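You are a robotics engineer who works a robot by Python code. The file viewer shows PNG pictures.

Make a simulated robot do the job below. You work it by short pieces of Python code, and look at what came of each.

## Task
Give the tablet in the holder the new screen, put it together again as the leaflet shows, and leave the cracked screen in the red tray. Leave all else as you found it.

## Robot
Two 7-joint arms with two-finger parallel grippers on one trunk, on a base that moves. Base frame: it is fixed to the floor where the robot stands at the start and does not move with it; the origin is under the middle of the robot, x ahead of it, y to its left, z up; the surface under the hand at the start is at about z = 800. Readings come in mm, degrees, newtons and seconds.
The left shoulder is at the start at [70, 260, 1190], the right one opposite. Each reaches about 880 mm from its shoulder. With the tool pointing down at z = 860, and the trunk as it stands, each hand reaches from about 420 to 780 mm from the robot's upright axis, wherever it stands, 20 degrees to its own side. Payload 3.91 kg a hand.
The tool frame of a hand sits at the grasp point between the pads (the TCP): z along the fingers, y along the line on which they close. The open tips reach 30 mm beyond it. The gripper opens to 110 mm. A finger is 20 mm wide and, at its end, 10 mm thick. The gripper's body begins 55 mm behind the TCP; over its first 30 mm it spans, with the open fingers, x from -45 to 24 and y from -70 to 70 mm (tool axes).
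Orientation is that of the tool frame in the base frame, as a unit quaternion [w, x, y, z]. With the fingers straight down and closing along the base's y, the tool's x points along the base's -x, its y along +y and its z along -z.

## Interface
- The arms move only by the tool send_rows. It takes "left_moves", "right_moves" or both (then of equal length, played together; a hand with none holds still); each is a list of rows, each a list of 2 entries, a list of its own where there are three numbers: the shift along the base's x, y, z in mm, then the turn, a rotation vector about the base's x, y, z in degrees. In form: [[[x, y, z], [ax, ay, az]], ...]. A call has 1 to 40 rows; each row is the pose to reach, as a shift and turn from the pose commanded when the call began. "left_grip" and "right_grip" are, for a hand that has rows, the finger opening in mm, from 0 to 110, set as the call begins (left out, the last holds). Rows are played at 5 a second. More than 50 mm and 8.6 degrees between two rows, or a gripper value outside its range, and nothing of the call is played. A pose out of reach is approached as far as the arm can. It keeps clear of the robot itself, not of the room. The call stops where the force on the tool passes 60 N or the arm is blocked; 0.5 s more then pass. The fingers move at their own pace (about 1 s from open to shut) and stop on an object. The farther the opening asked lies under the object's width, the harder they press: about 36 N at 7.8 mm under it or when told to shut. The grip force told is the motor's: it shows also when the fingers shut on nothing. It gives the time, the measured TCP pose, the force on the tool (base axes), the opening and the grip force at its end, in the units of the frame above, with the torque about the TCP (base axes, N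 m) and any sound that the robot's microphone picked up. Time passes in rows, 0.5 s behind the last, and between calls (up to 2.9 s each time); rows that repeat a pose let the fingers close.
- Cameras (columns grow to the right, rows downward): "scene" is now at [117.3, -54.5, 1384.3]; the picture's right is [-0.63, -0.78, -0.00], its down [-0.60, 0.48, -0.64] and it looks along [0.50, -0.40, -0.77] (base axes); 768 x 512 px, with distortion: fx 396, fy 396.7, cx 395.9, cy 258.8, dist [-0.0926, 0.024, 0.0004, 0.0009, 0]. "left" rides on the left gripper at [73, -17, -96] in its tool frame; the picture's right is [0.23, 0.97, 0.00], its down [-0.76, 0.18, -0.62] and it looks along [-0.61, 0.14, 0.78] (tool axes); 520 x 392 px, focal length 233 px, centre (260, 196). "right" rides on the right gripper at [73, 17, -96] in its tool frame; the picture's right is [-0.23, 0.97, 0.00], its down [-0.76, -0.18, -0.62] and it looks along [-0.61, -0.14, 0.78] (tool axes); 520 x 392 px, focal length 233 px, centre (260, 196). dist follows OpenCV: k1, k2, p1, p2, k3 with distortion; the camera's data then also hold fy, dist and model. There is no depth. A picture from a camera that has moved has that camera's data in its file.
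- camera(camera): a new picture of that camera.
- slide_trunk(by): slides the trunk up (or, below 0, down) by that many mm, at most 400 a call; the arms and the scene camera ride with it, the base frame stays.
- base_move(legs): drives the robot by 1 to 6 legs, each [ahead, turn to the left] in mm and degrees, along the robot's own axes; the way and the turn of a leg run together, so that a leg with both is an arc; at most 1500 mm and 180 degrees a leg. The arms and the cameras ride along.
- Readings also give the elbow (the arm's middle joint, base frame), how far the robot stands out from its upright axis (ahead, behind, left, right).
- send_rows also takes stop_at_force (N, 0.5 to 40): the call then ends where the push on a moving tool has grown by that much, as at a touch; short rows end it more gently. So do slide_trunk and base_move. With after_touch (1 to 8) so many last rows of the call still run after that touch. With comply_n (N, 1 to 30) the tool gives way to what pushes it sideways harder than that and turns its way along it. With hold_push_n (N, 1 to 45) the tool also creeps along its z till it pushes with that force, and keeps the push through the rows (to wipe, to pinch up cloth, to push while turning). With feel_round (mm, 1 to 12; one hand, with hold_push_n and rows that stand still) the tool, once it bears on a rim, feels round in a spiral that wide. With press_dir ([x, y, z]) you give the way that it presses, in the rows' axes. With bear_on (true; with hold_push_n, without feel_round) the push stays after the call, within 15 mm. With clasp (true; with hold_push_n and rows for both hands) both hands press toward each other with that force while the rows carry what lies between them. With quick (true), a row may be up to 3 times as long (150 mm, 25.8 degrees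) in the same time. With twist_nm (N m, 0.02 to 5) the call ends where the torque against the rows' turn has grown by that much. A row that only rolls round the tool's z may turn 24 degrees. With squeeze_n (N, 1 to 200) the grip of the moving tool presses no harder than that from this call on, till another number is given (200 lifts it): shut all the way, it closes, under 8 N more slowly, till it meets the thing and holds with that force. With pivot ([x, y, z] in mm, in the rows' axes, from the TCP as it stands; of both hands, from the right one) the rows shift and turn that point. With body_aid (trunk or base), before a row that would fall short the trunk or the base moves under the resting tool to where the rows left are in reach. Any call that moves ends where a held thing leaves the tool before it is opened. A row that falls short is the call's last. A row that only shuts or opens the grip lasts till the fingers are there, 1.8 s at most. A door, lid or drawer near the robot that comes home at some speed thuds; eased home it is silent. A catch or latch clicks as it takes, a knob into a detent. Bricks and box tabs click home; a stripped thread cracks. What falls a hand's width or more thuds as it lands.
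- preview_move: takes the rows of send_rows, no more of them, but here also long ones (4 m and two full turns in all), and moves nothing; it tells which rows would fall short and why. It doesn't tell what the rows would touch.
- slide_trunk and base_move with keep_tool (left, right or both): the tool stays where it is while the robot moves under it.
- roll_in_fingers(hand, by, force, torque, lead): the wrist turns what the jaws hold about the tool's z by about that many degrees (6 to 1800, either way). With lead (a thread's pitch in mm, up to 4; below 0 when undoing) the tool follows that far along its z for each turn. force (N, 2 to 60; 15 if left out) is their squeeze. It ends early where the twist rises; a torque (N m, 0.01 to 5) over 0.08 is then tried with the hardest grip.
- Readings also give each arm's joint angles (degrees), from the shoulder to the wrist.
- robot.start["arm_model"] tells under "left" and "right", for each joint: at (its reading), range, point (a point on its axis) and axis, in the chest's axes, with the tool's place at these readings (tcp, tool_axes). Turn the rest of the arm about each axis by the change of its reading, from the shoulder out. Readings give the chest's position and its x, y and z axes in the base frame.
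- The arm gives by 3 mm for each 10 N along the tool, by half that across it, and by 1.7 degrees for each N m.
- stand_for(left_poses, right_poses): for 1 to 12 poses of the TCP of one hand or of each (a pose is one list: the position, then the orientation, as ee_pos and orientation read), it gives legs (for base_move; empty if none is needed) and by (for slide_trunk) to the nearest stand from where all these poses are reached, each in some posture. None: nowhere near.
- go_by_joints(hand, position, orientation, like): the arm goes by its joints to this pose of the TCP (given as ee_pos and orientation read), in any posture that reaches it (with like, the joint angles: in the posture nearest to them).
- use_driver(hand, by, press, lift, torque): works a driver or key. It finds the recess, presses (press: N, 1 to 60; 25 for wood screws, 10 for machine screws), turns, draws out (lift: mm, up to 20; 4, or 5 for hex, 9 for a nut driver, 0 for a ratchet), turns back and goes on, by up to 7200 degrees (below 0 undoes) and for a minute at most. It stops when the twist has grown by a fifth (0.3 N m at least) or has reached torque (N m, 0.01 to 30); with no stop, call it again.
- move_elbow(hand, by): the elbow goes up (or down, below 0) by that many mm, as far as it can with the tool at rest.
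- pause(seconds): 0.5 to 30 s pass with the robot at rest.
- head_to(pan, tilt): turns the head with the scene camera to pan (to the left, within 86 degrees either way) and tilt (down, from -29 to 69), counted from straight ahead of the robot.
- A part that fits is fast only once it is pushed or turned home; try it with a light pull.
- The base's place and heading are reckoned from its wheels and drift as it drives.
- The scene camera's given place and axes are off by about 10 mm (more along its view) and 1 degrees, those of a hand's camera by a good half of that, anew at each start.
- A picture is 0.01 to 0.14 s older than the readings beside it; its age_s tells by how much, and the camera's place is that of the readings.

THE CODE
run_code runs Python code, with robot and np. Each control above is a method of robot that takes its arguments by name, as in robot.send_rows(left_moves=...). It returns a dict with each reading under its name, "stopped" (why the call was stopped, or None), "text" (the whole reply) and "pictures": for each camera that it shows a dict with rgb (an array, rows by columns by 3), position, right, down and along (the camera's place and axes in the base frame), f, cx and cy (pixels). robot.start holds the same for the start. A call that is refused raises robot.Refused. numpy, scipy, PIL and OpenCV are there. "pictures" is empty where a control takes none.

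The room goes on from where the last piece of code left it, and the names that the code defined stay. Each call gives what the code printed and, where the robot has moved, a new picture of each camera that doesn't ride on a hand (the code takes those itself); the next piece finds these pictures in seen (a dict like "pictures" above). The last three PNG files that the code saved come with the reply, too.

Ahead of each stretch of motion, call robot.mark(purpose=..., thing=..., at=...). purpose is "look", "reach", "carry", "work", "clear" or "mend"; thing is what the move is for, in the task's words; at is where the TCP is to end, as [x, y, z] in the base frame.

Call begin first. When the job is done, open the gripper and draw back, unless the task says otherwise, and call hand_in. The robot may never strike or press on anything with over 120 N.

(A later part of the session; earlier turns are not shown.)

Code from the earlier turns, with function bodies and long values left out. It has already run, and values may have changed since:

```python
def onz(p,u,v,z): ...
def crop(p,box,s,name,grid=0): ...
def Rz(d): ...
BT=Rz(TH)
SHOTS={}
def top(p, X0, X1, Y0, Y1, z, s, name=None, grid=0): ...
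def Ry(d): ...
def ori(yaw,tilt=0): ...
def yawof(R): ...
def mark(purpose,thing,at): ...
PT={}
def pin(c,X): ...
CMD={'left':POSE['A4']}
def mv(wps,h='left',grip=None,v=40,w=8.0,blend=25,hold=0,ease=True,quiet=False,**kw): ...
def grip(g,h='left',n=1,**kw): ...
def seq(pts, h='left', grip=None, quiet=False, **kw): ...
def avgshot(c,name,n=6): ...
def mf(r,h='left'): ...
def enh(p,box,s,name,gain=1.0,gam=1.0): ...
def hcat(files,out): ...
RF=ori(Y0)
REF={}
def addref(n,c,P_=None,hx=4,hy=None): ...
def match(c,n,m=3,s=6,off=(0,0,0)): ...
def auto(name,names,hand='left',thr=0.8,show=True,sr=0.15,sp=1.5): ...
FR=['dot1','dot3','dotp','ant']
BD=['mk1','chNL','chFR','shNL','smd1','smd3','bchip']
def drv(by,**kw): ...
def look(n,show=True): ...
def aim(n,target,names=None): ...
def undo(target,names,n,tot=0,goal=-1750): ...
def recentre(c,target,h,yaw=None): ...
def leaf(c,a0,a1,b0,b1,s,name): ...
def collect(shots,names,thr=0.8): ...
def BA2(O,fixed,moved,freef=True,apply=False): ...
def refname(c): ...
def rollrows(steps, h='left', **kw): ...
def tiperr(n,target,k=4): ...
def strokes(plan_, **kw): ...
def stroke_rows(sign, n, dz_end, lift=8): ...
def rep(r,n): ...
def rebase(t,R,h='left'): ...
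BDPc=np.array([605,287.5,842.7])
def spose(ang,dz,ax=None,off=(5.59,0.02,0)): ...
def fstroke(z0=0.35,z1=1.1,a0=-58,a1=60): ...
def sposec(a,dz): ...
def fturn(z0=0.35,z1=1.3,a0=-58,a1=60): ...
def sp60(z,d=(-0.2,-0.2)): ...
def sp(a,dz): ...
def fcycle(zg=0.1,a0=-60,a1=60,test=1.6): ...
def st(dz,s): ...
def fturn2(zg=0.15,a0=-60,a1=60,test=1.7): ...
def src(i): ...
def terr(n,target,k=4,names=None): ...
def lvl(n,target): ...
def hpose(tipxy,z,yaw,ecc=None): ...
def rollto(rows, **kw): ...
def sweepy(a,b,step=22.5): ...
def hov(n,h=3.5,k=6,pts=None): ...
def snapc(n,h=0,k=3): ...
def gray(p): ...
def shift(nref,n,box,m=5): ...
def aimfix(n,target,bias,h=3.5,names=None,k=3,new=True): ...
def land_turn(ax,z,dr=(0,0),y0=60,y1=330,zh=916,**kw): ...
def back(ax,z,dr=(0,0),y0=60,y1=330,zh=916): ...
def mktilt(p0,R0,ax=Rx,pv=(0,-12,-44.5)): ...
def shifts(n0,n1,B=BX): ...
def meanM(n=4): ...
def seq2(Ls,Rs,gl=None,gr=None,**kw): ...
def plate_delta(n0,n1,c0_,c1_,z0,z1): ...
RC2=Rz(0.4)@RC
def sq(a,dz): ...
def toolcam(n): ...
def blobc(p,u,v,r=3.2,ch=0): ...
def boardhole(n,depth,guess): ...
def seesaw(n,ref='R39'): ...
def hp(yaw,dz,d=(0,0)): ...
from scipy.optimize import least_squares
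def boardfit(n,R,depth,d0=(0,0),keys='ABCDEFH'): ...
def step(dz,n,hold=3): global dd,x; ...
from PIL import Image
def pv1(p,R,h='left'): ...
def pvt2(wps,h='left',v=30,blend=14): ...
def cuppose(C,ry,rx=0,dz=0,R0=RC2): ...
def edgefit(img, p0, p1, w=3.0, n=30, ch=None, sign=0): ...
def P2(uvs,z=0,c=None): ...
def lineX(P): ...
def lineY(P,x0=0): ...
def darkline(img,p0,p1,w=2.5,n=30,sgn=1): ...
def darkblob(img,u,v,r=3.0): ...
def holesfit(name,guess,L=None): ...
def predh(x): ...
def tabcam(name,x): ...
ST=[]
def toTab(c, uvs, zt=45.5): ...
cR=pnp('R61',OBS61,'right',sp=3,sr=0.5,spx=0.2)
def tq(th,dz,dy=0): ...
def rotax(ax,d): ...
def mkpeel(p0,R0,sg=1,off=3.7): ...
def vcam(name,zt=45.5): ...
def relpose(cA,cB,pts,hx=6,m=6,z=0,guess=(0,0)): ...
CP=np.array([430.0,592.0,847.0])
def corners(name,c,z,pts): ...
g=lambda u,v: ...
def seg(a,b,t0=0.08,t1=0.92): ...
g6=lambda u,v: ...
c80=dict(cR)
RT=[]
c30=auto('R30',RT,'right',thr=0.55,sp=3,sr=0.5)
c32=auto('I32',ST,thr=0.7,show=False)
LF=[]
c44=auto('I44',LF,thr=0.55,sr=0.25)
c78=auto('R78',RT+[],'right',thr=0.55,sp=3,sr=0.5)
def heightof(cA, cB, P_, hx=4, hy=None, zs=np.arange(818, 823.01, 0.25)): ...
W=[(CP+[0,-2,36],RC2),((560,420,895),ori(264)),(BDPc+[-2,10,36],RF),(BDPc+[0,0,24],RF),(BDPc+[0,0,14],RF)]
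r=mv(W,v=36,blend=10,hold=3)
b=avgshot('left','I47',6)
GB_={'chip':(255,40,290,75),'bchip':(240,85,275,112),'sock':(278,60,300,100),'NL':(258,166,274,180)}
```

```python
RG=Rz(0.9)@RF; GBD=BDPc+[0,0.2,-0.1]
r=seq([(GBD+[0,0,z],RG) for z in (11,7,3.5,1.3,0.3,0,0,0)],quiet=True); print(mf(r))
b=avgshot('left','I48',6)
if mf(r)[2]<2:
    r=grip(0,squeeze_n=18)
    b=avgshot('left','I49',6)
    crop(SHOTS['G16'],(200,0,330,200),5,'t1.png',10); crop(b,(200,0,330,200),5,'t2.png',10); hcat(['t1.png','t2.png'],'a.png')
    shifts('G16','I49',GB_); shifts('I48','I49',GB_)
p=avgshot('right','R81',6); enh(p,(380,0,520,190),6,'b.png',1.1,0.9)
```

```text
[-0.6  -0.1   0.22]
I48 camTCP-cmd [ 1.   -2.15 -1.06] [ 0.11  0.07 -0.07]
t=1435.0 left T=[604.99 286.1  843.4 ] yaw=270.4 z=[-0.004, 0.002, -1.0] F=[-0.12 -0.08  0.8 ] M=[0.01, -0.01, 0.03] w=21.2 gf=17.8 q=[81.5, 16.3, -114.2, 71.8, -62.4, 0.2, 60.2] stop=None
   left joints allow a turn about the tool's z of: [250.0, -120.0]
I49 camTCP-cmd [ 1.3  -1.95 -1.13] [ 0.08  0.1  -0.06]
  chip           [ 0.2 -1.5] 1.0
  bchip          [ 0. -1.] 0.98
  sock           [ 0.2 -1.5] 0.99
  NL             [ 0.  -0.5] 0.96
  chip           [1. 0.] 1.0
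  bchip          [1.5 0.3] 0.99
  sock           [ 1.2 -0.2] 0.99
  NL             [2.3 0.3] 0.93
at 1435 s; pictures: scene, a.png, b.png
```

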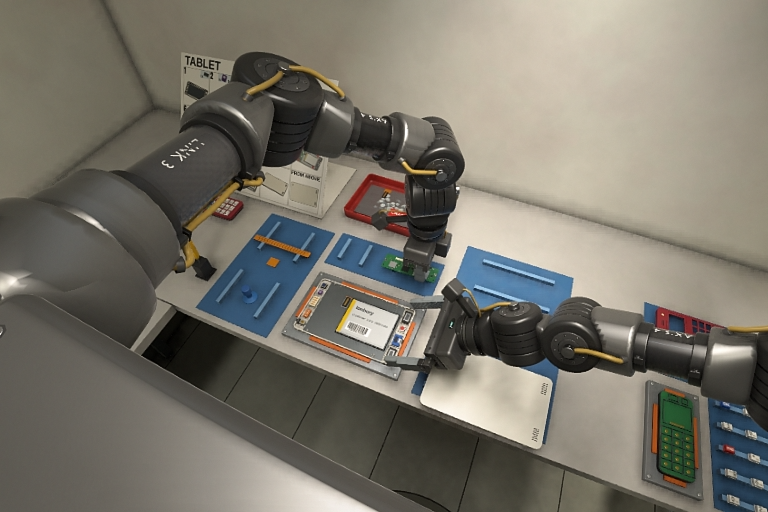

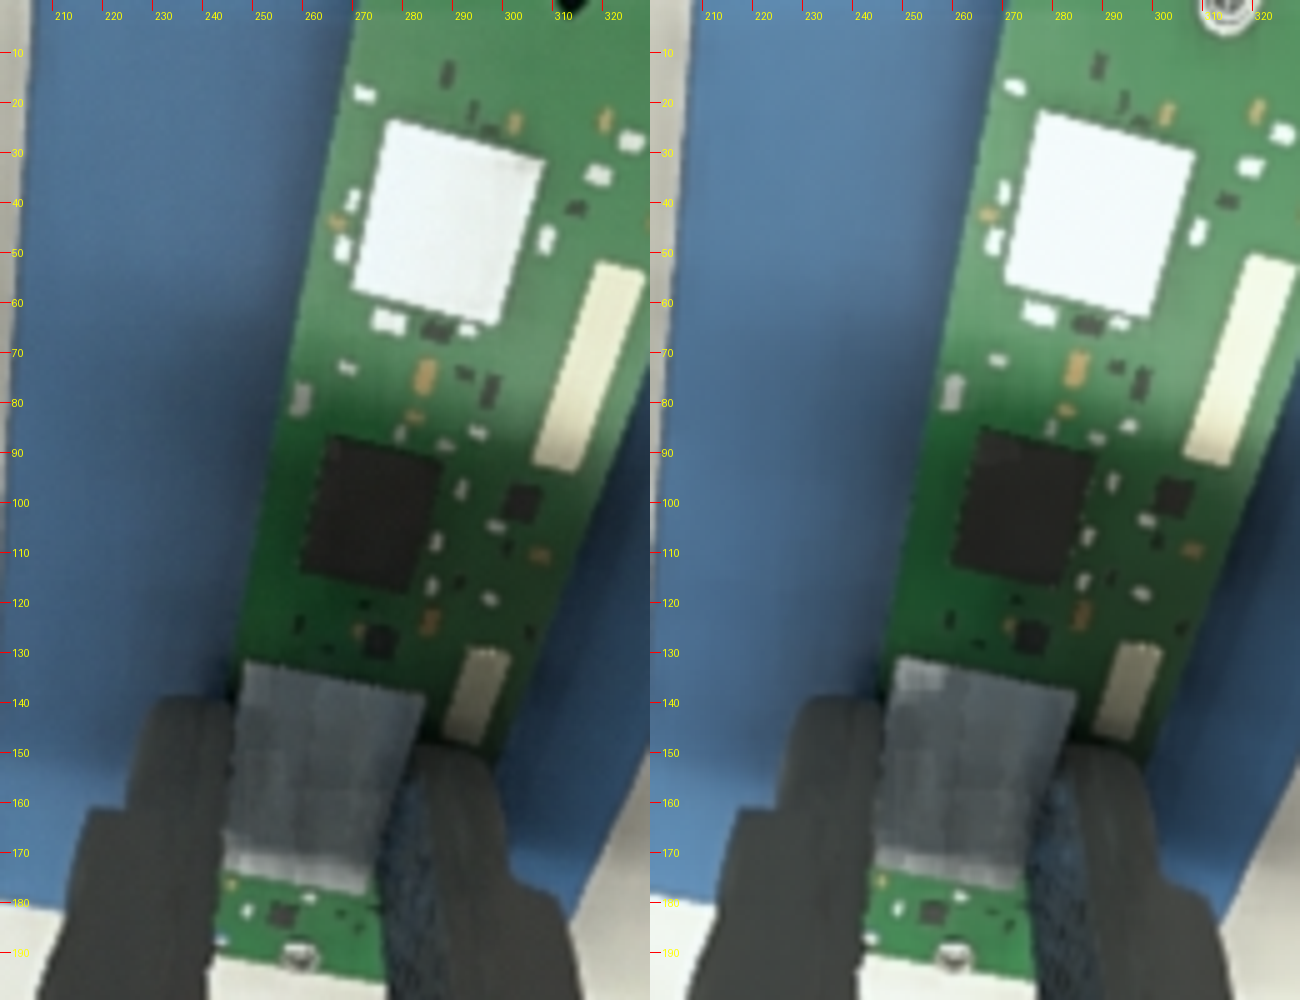

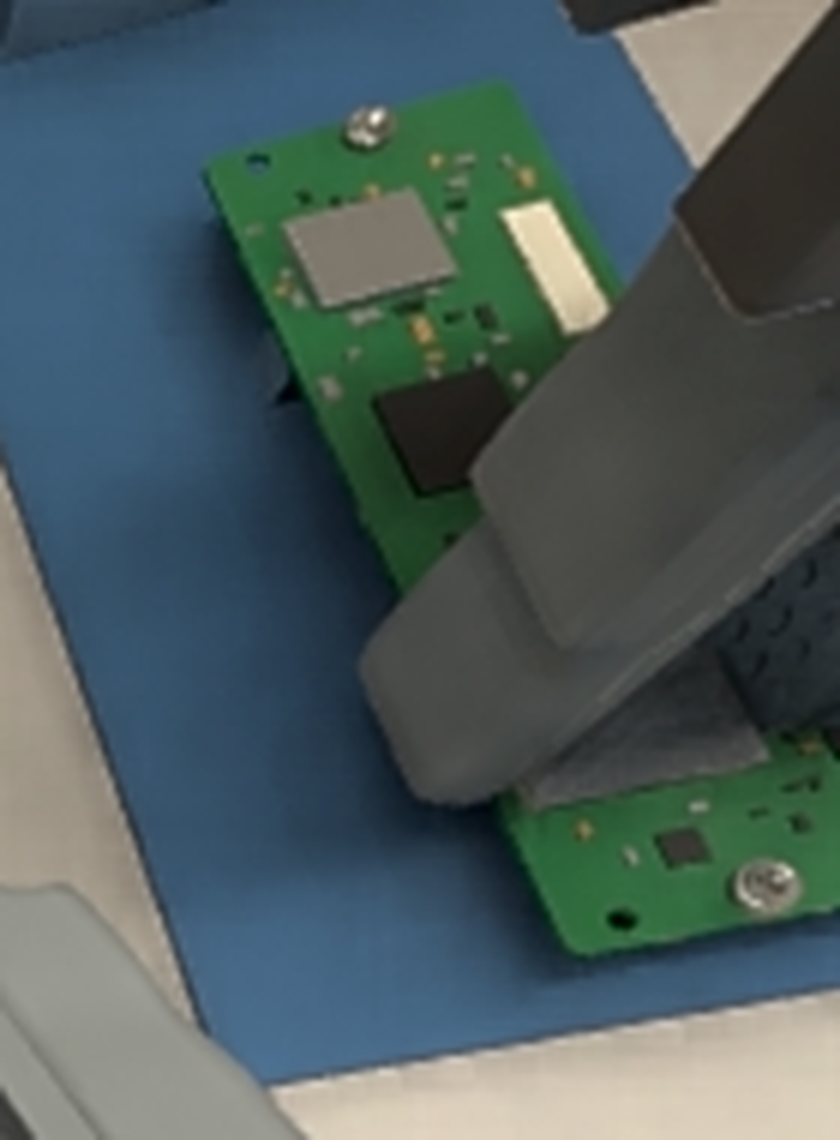

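```python
GBI=np.array([429.0,431.0,848.0]); RBi=ori(179.65)
mark('carry','board',GBI)
r=seq([(GBD+[0,0,z],RG) for z in (0.8,2,3.5,5,6,6,6)],quiet=True); print(mf(r),r['left_grip_width'])
b=avgshot('left','I50',6); shifts('I49','I50',GB_)
p=avgshot('right','R82',6); enh(p,(380,0,520,190),6,'b.png',1.1,0.9)
```

```text
[-0.03  0.2  -0.23] 21.2
I50 camTCP-cmd [ 1.2  -1.77 -3.06] [ 0.21 -0.   -0.04]
  chip           [0. 0.] 1.0
  bchip          [0. 0.] 0.99
  sock           [0. 0.] 1.0
  NL             [0. 0.] 0.99
at 1437 s; pictures: scene, b.png
```

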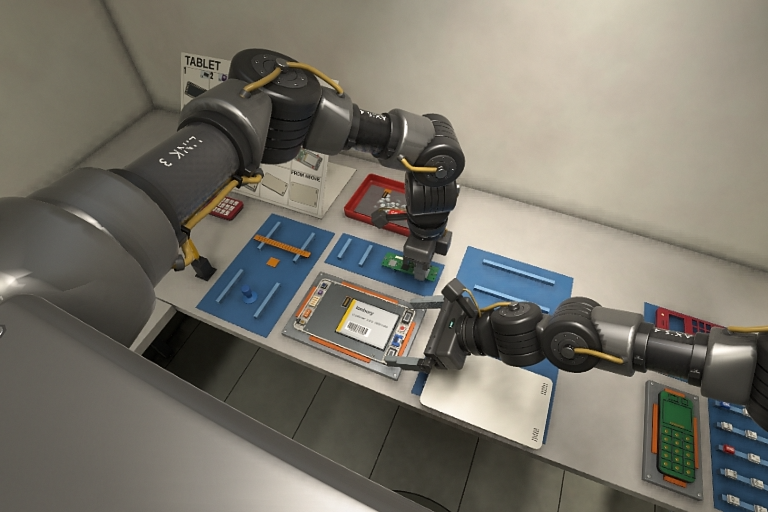

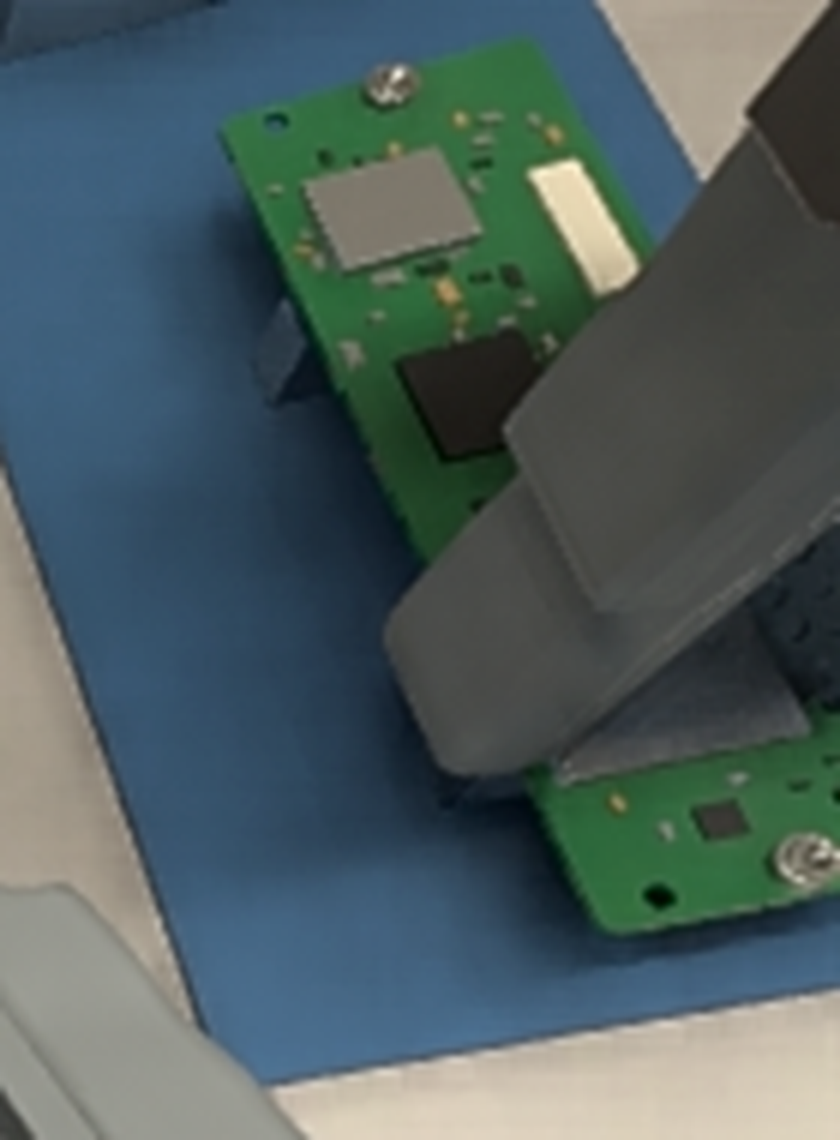

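```python
W=[(GBD+[0,0,14],RG),((602,308,868),ori(268)),((548,418,874),ori(243)),((468,432,872),ori(198)),(GBI+[2,0,19],ori(180.5)),(GBI+[0,0,8.5],RBi)]
print(pvt2(W))
r=mv(W,v=18,w=5,blend=14,hold=3)
b=avgshot('left','I51',10); shifts('I50','I51',GB_)
Image.fromarray(b['rgb']).crop((120,0,420,240)).resize((1500,1200),Image.LANCZOS).save('a.png')
p=avgshot('right','R83',8); enh(p,(160,0,370,120),7,'b.png',1.2,0.8)
for n in ('G7','G8','G9','G10','G11','G12'): print(n,SHOTS[n]['cmd'][0],np.round(SHOTS[n]['cmd'][1][:,2],3),yawof(SHOTS[n]['cmd'][1]))
crop(SHOTS['G11'],(120,0,420,240),5,'c.png',10)
```

```text
14 every row is in reach
t=1442.1 left T=[428.42 429.78 857.3 ] yaw=180.0 z=[-0.001, 0.002, -1.0] F=[ 0.55 -0.31 -1.4 ] M=[-0.02, 0.01, 0.0] w=21.2 gf=18.3 q=[85.4, 46.2, -123.3, 118.1, -58.2, -19.3, -20.3] stop=None
   left joints allow a turn about the tool's z of: [150.0, -190.0]
   meas-cmd [-0.58 -1.22  0.8 ] [0.09 0.07 0.33]
I51 camTCP-cmd [-0.05 -1.07 -2.04] [ 0.03 -0.1   0.33]
  chip           [0.2 0. ] 0.98
  bchip          [-6. -1.] 0.64
  sock           [0. 0.] 0.85
  NL             [-3.5 -5.2] 0.65
G7 [403.67 425.64 849.3 ] [ 0.  0. -1.] 269.65
G8 [403.25 425.6  848.6 ] [ 0.  0. -1.] 269.65
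G9 [429.5 431.  856.6] [ 0.04  0.   -1.  ] 179.64972996121463
G10 [429.5 430.6 849.5] [ 0.04  0.   -1.  ] 179.64972996121463
G11 [429.5 430.6 849.5] [ 0.04  0.   -1.  ] 179.64972996121463
G12 [429.5 430.6 856.5] [ 0.04  0.   -1.  ] 179.64972996121463
at 1442 s; pictures: scene, a.png, b.png, c.png
```

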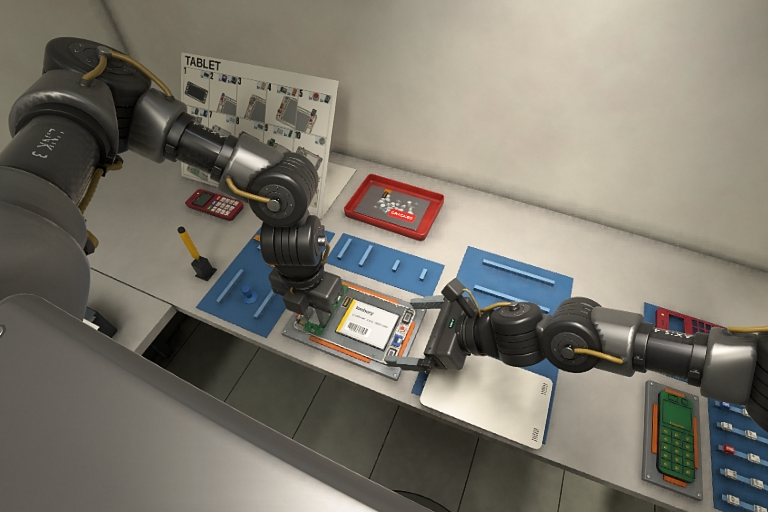

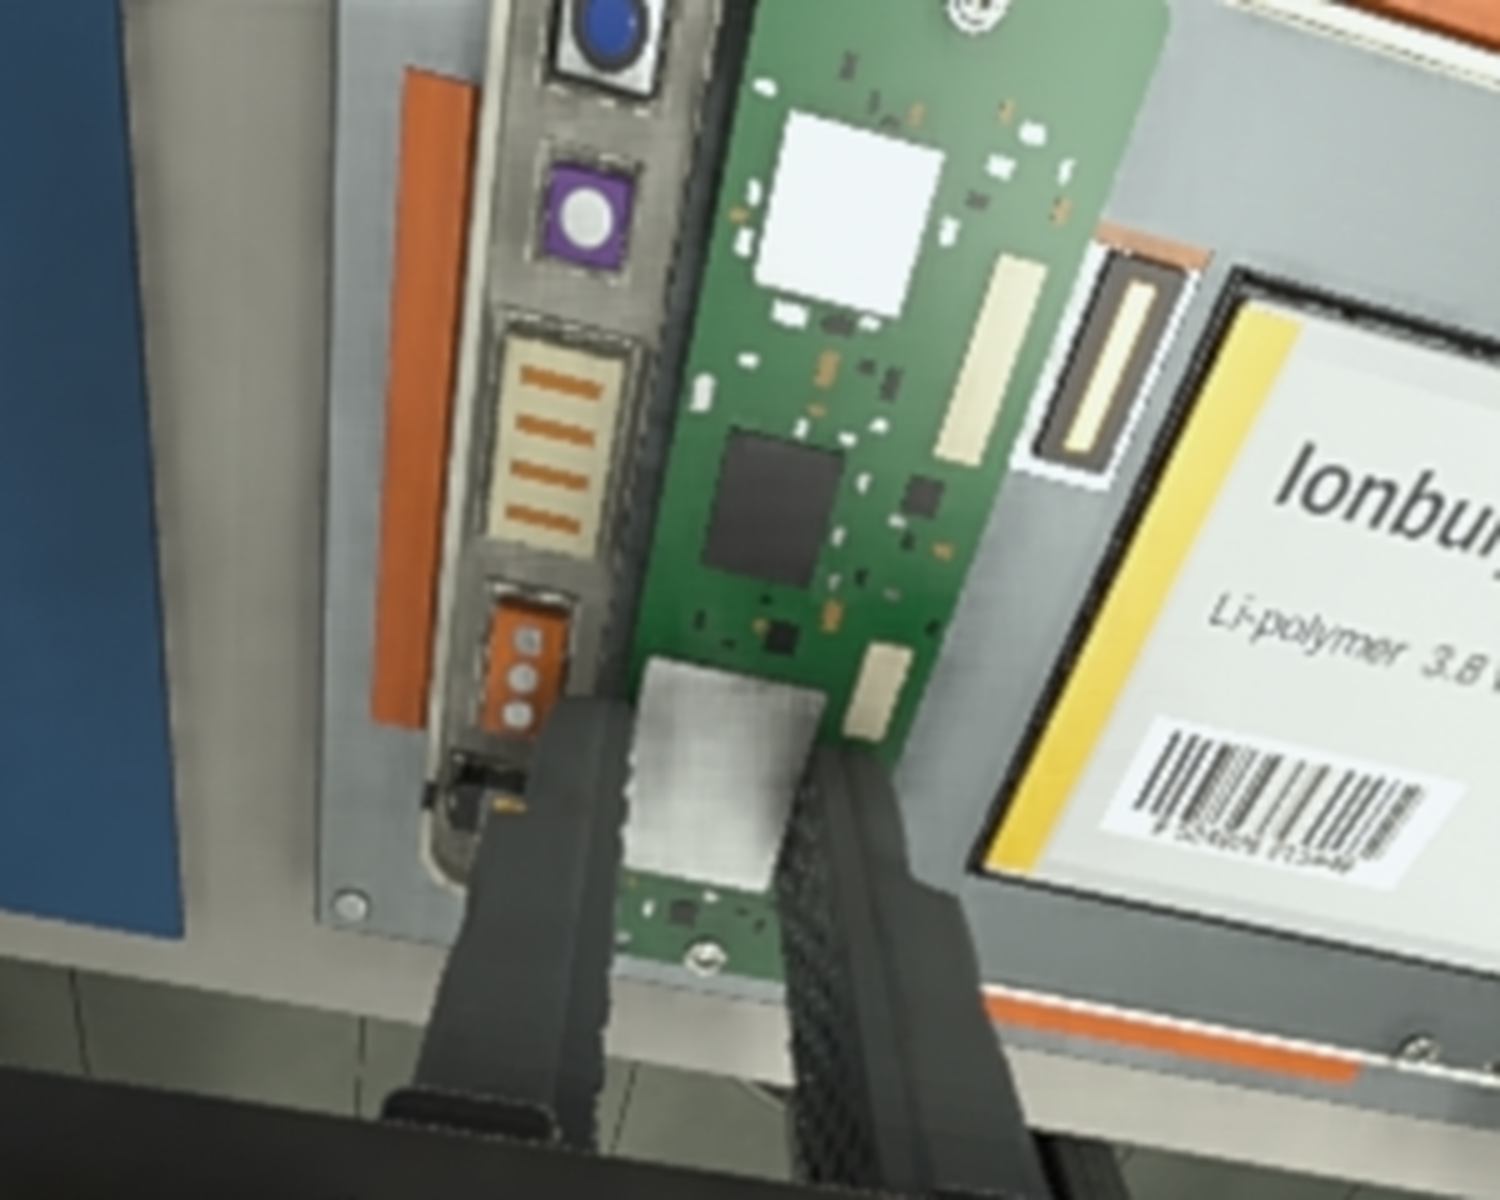

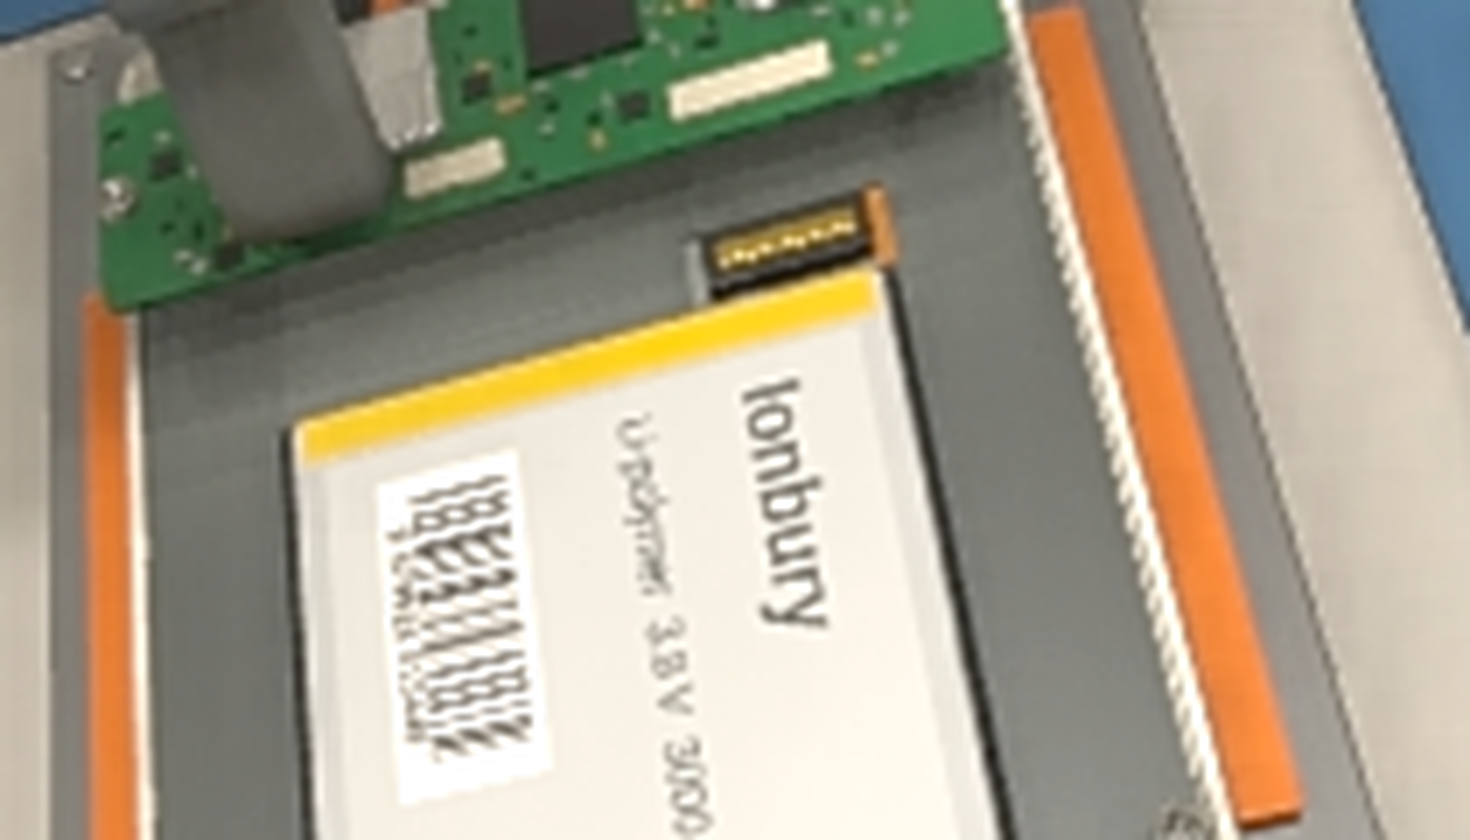

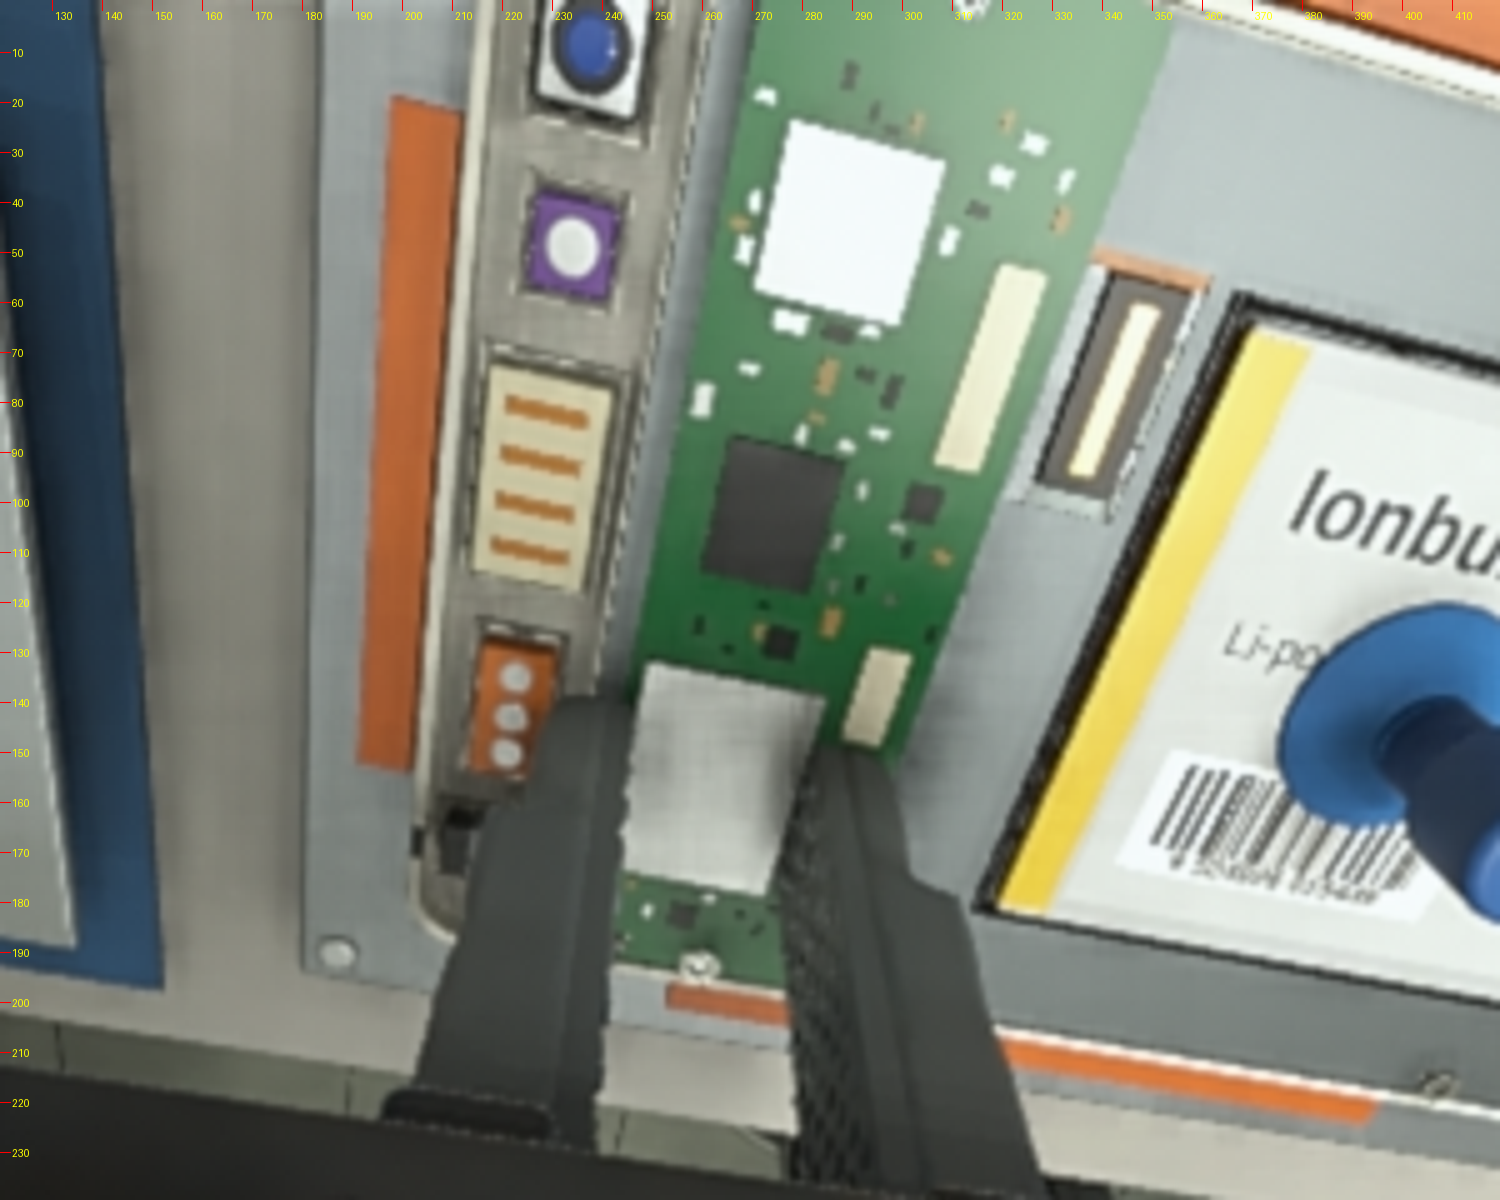

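```python
print(FR,[np.round(PT[n],1).tolist() for n in FR])
def boardoff(name,h0,names=FR+['t3','t5','ycF']):
    c=auto(name,names,thr=0.7,sp=2,sr=0.25)
    best=None; rows=[]
    for n in BD:
        o=match(c,n,3,off=(0,0,h0))
        if o and o[1]>0.7: rows.append((n,PT[n],pin(c,o[0]),o[1]))
    def f(x):
        O=np.array([458.5,426,817.4]); Q=Rz(x[3])@Ry(x[4])
        return np.r_[np.concatenate([(pin(c,O+Q@(P_-O)+x[:3])-uv)/0.2 for _,P_,uv,_ in rows]),(x[2]-h0)/0.4,x[4]/0.3]
    s=least_squares(f,[0,0,h0,0,0],loss='soft_l1')
    print('tcp',c['tcp'],'board offset',np.round(s.x,2),[r_[0] for r_ in rows],np.round(s.fun[:-2]*0.2,1))
    return c,s.x
c,x=boardoff('I51',7.5,FR)
print(c['tcp'][2]-31.0-817.4)
```

```text
['dot1', 'dot3', 'dotp', 'ant'] [[430.5, 456.9, 817.9], [441.0, 456.9, 817.9], [487.2, 456.9, 817.1], [468.9, 456.5, 818.1]]
I51 true-cmd [ 0.58 -0.04 -0.21  0.01 -0.04  0.37] res px {'dot1': [0.3, -0.1], 'dot3': [-0.2, 0.1], 'dotp': [-0.8, -0.1], 'ant': [0.7, 0.1]}
tcp [429.58 430.96 856.29] board offset [-1.09 -0.02  8.78  0.32 -0.02] ['mk1', 'chNL', 'chFR', 'shNL', 'smd1', 'smd3', 'bchip'] [ 0.2  0.1  0.1  0.2 -0.1 -0.1 -2.9 -0.4 -0.2  0.   0.1 -0.1  0.2  0. ]
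7.892425036054419
at 1442 s; pictures: none, as the robot has not moved
```

```python
def rcam(name):
    return auto(name,[n for n in RT if n not in ('qtopN','qorg','qpinN')]+['qspN','qspF','qred'],'right',thr=0.55,sp=3,sr=0.5,show=False)
for n,(u,v,z,hx,hy) in dict(qspN=(205,179,818,14,7),qspF=(316,157,818,14,7),qred=(279,164,818,7,7)).items():
    REF.pop(n,None); addref(n,c80,onz(c80,u,v,z),hx,hy)
cr=rcam('R83'); print(cr['tcp'],c80['tcp'])
cl=auto('I51',FR,thr=0.7,sp=2,sr=0.25,show=False)
# board features seen by both cameras
def tri2(cl,cr,uv,z0,hx=3,hy=None,m=3):
    out=[]
    for z in (z0-1.0,z0+1.0):
        Q=onz(cl,*uv,z); REF.pop('_t',None); addref('_t',cl,Q,hx,hy); o=match(cr,'_t',m)
        if o is None: return None
        out.append((o[0]-Q,o[1]))
    d0,d1=out[0][0][:2],out[1][0][:2]; k=d1-d0; t=-(d0@k)/(k@k); z=z0-1+2*t
    return np.round(onz(cl,*uv,z),2),np.round(d0+t*k,2),round(out[0][1],2)
for nm,uv,z0,hx,hy in (('sockS',(318,71.5),827.5,13,4.5),('sockL',(295.2,138),827.5,8,4.5),('sq1',(304,99),826.3,3.5,3.5),('sq2',(275.7,127),826.3,3.5,3.5),('sq3',(256.3,182),826.3,3.5,3.5),('conn',(341.5,72.5),818.8,11,4),('yel',(372,64),820.2,4,4),('yelN',(321,171),820.2,4,4)):
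    print(nm,tri2(cl,cr,uv,z0,hx,hy))
top(cl,395,522,385,470,826,10,'a.png',10); top(cr,395,522,385,470,826,10,'b.png',10)
```

```text
[459.27 251.43 852.03] [459.51 251.42 851.85]
sockS (array([485.32, 413.68, 826.99]), array([-0.5 ,  0.05]), 0.93)
sockL (array([447.82, 413.69, 826.93]), array([-0.25,  0.03]), 0.98)
sq1 (array([470.7 , 415.97, 826.33]), array([-0.23,  0.03]), 0.86)
sq2 (array([451.82, 427.05, 826.44]), array([-0.35,  0.04]), 0.88)
sq3 (array([409.8 , 429.92, 826.37]), array([-0.15,  0.02]), 0.8)
conn (array([486.34, 398.66, 818.17]), array([-0.54,  0.06]), 0.83)
yel (array([493.87, 385.58, 820.52]), array([-0.3 ,  0.03]), 0.89)
yelN (array([424.82, 386.22, 820.18]), array([-0.24,  0.03]), 0.91)
at 1442 s; pictures: a.png, b.png
```

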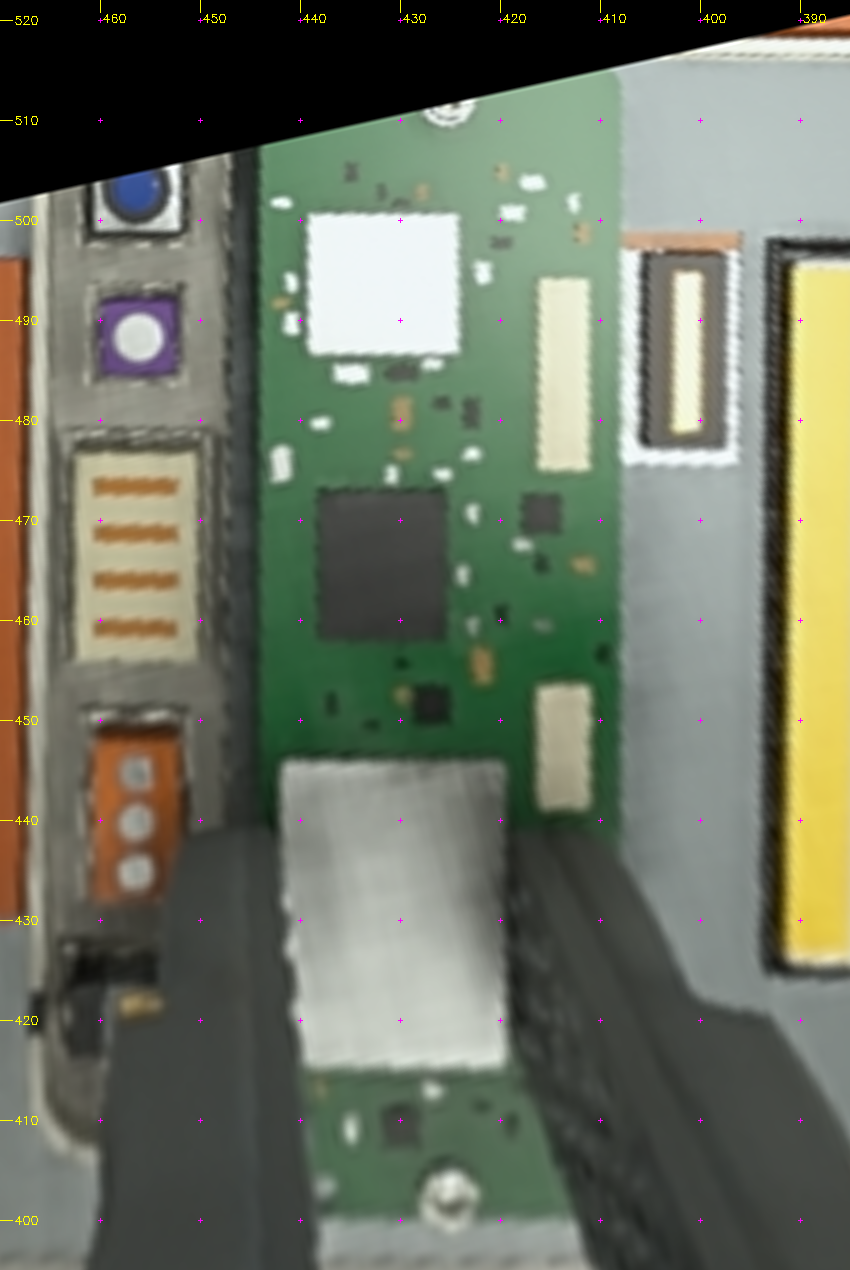

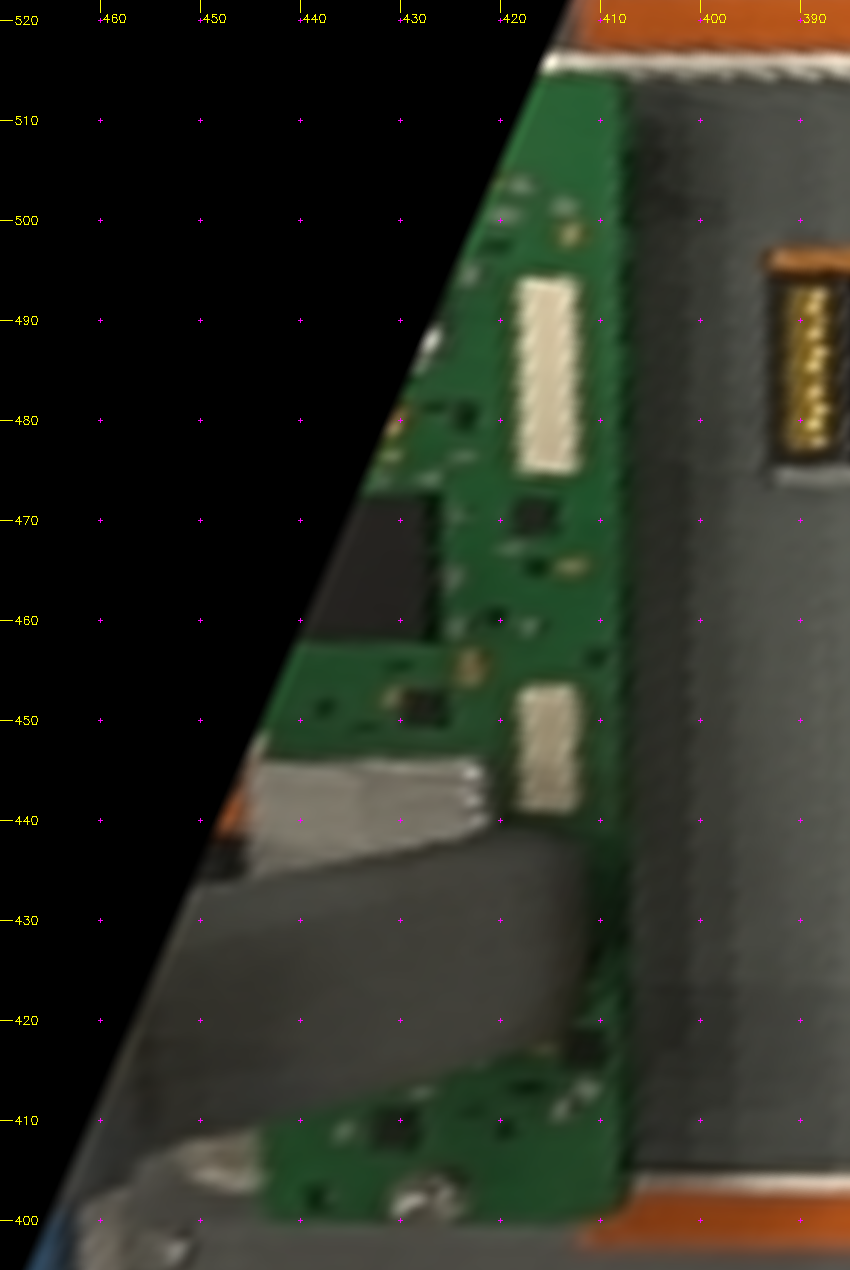

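```python
GBI=np.array([429.9,431.1,847.7]); RBi=ori(179.4)
r=seq([(GBI+[0,0,z],RBi) for z in (7.3,5.6,4.4,4.0,4.0,4.0)],quiet=True); print(mf(r))
def boardchk(nl,nr,h0):
    b=avgshot('left',nl,8); p=avgshot('right',nr,8)
    c,x=boardoff(nl,h0,FR); cr=rcam(nr)
    for nm,uv,z0,hx,hy in (('sockS',(318,71.5),818.2,13,4.5),('sockL',(295.2,138),818.2,8,4.5),('sq3',(256.3,182),817.5,3.5,3.5)):
        print('  ',nm,tri2(c,cr,uv,z0+x[2],hx,hy))
    Image.fromarray(b['rgb']).crop((170,0,400,230)).resize((1150,1150),Image.LANCZOS).save('a.png'); enh(p,(160,0,330,80),9,'b.png',1.2,0.8)
    return c,x,cr
c,x,cr=boardchk('I52','R84',4.0)
```

```text
[-0.29 -0.11 -0.28]
I52 camTCP-cmd [ 0.75 -1.27 -1.84] [ 0.11 -0.01 -0.05]
I52 true-cmd [ 1.18 -0.42 -0.26  0.01 -0.04  0.29] res px {'dot1': [0.2, -0.1], 'dot3': [-0.1, 0.1], 'dotp': [-0.7, -0.1], 'ant': [0.8, 0.1]}
tcp [431.08 430.68 851.44] board offset [ 0.39 -0.43  4.12 -0.   -0.07] ['mk1', 'chNL', 'chFR', 'shNL', 'smd1', 'smd3', 'bchip'] [ 0.2  0.2 -0.   0.3 -0.  -0.  -3.  -0.3 -0.1 -0.   0.1 -0.1  0.2 -0. ]
   sockS (array([486.69, 413.04, 821.97]), array([-0.67,  0.08]), 0.92)
   sockL (array([449.17, 413.27, 821.96]), array([-0.35,  0.05]), 0.98)
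   sq3 (array([411.25, 429.75, 821.46]), array([-0.04,  0.01]), 0.83)
at 1443 s; pictures: scene, a.png, b.png
```

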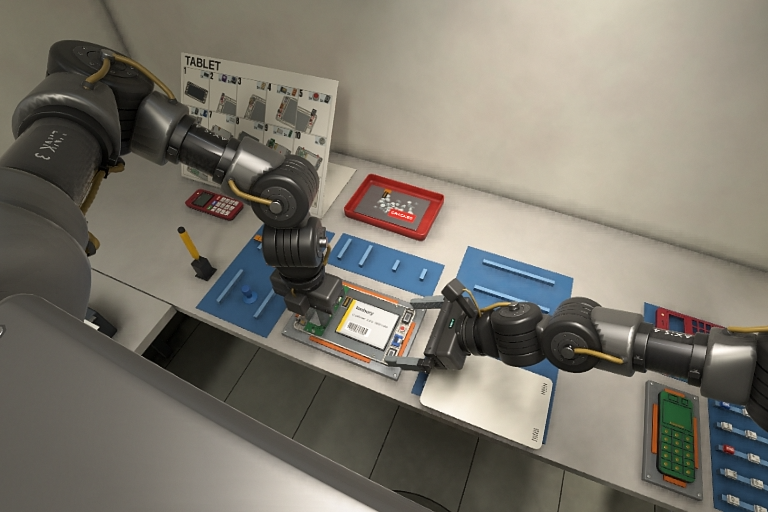

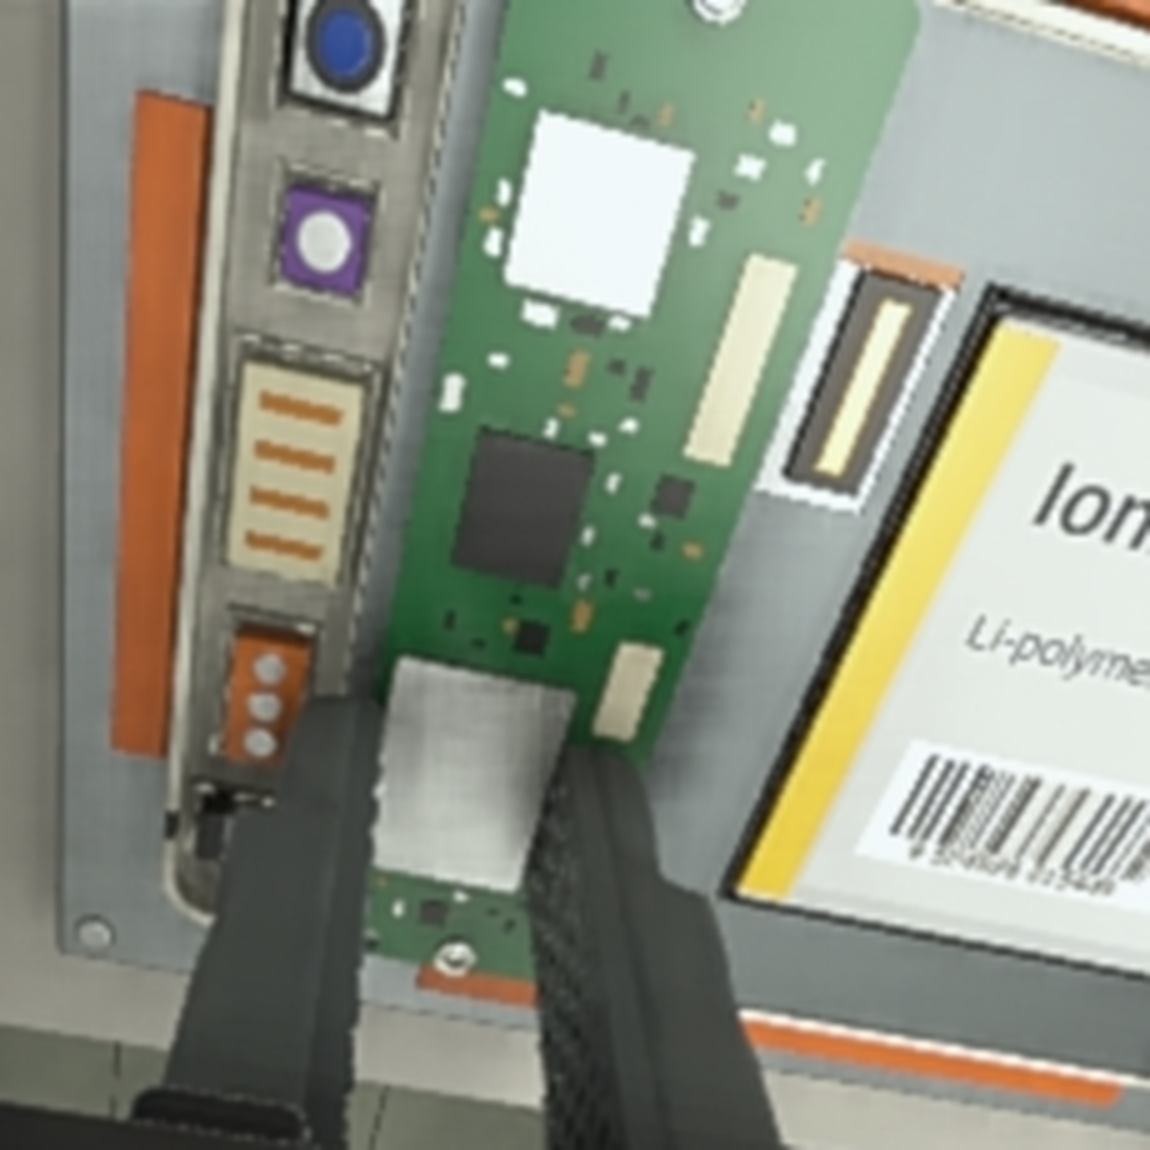

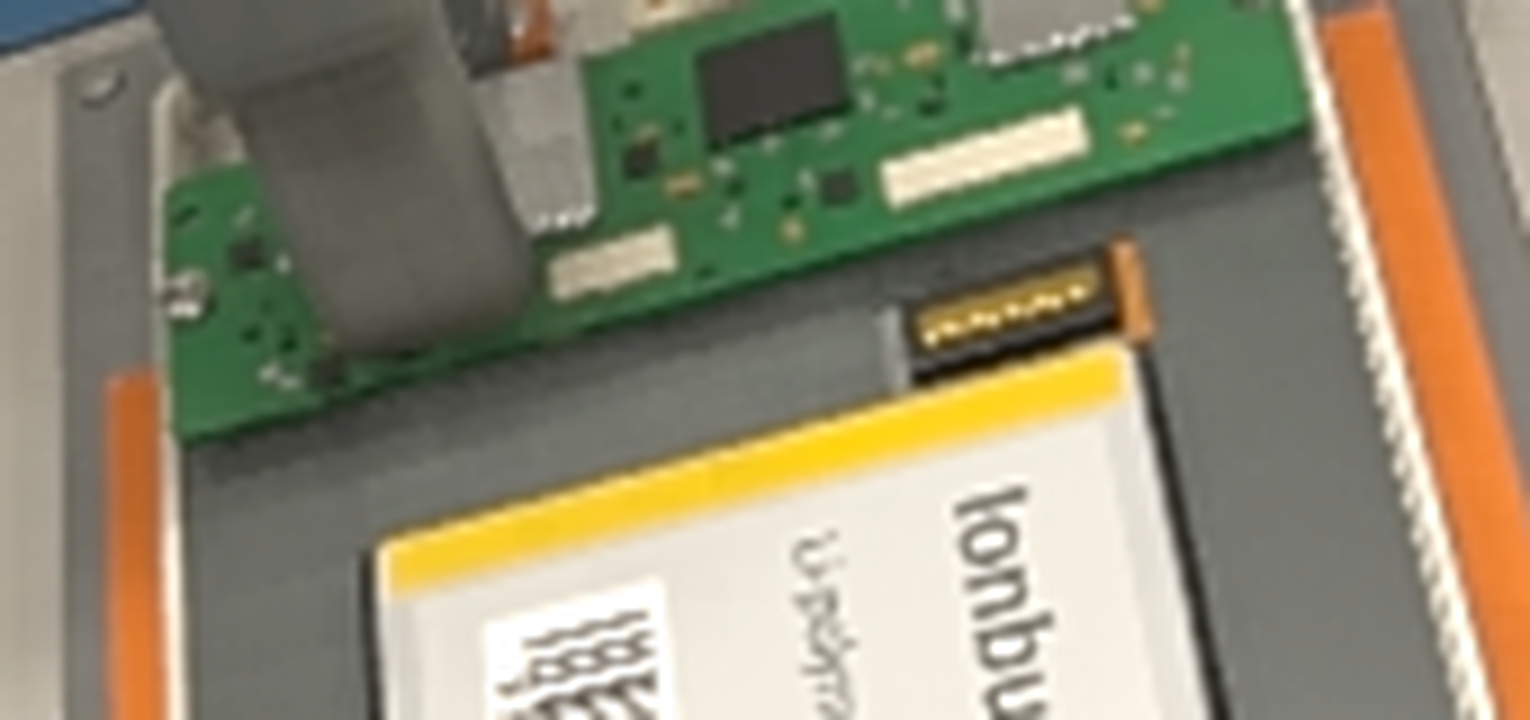

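```python
GBI=GBI+[-0.1,0.35,0]
r=seq([(GBI+[0,0,z],RBi) for z in (3.6,3.1,2.6,2.1,1.8,1.8,1.8,1.8)],quiet=True); print(mf(r),BT.T@np.array(r['left_ft_torque']),r.get('heard'))
c,x,cr=boardchk('I53','R85',1.8); shifts('I52','I53',{'chip':(255,40,290,75),'sock':(278,60,300,100),'sq3':(250,177,262,187)})
```

```text
[ 0.28 -0.23 -0.19] [-0.01  0.02 -0.03] None
I53 camTCP-cmd [-0.34 -2.53 -0.38] [0.03 0.03 0.03]
I53 true-cmd [ 0.97 -0.13 -0.    0.01 -0.05  0.32] res px {'dot1': [0.2, -0.3], 'dot3': [-0.2, 0.3], 'dotp': [-0.7, -0.1], 'ant': [0.8, 0.1]}
tcp [430.77 431.32 849.5 ] board offset [ 0.12  0.19  1.74  0.23 -0.11] ['mk1', 'chNL', 'chFR', 'shNL', 'smd1', 'smd3', 'bchip'] [ 0.   0.1 -0.   0.3 -0.  -0.2 -2.7 -0.1 -0.1 -0.   0.1  0.   0.4 -0. ]
   sockS (array([486.3 , 413.55, 819.41]), array([-0.82,  0.1 ]), 0.93)
   sockL (array([448.61, 413.76, 819.41]), array([-0.49,  0.07]), 0.98)
   sq3 (array([410.65, 430.32, 819.1 ]), array([-0.4 ,  0.06]), 0.85)
  chip           [-0.2 -0.2] 0.99
  sock           [-0.2 -0.2] 0.99
  sq3            [ 0.  -0.5] 0.95
at 1445 s; pictures: scene, a.png, b.png
```

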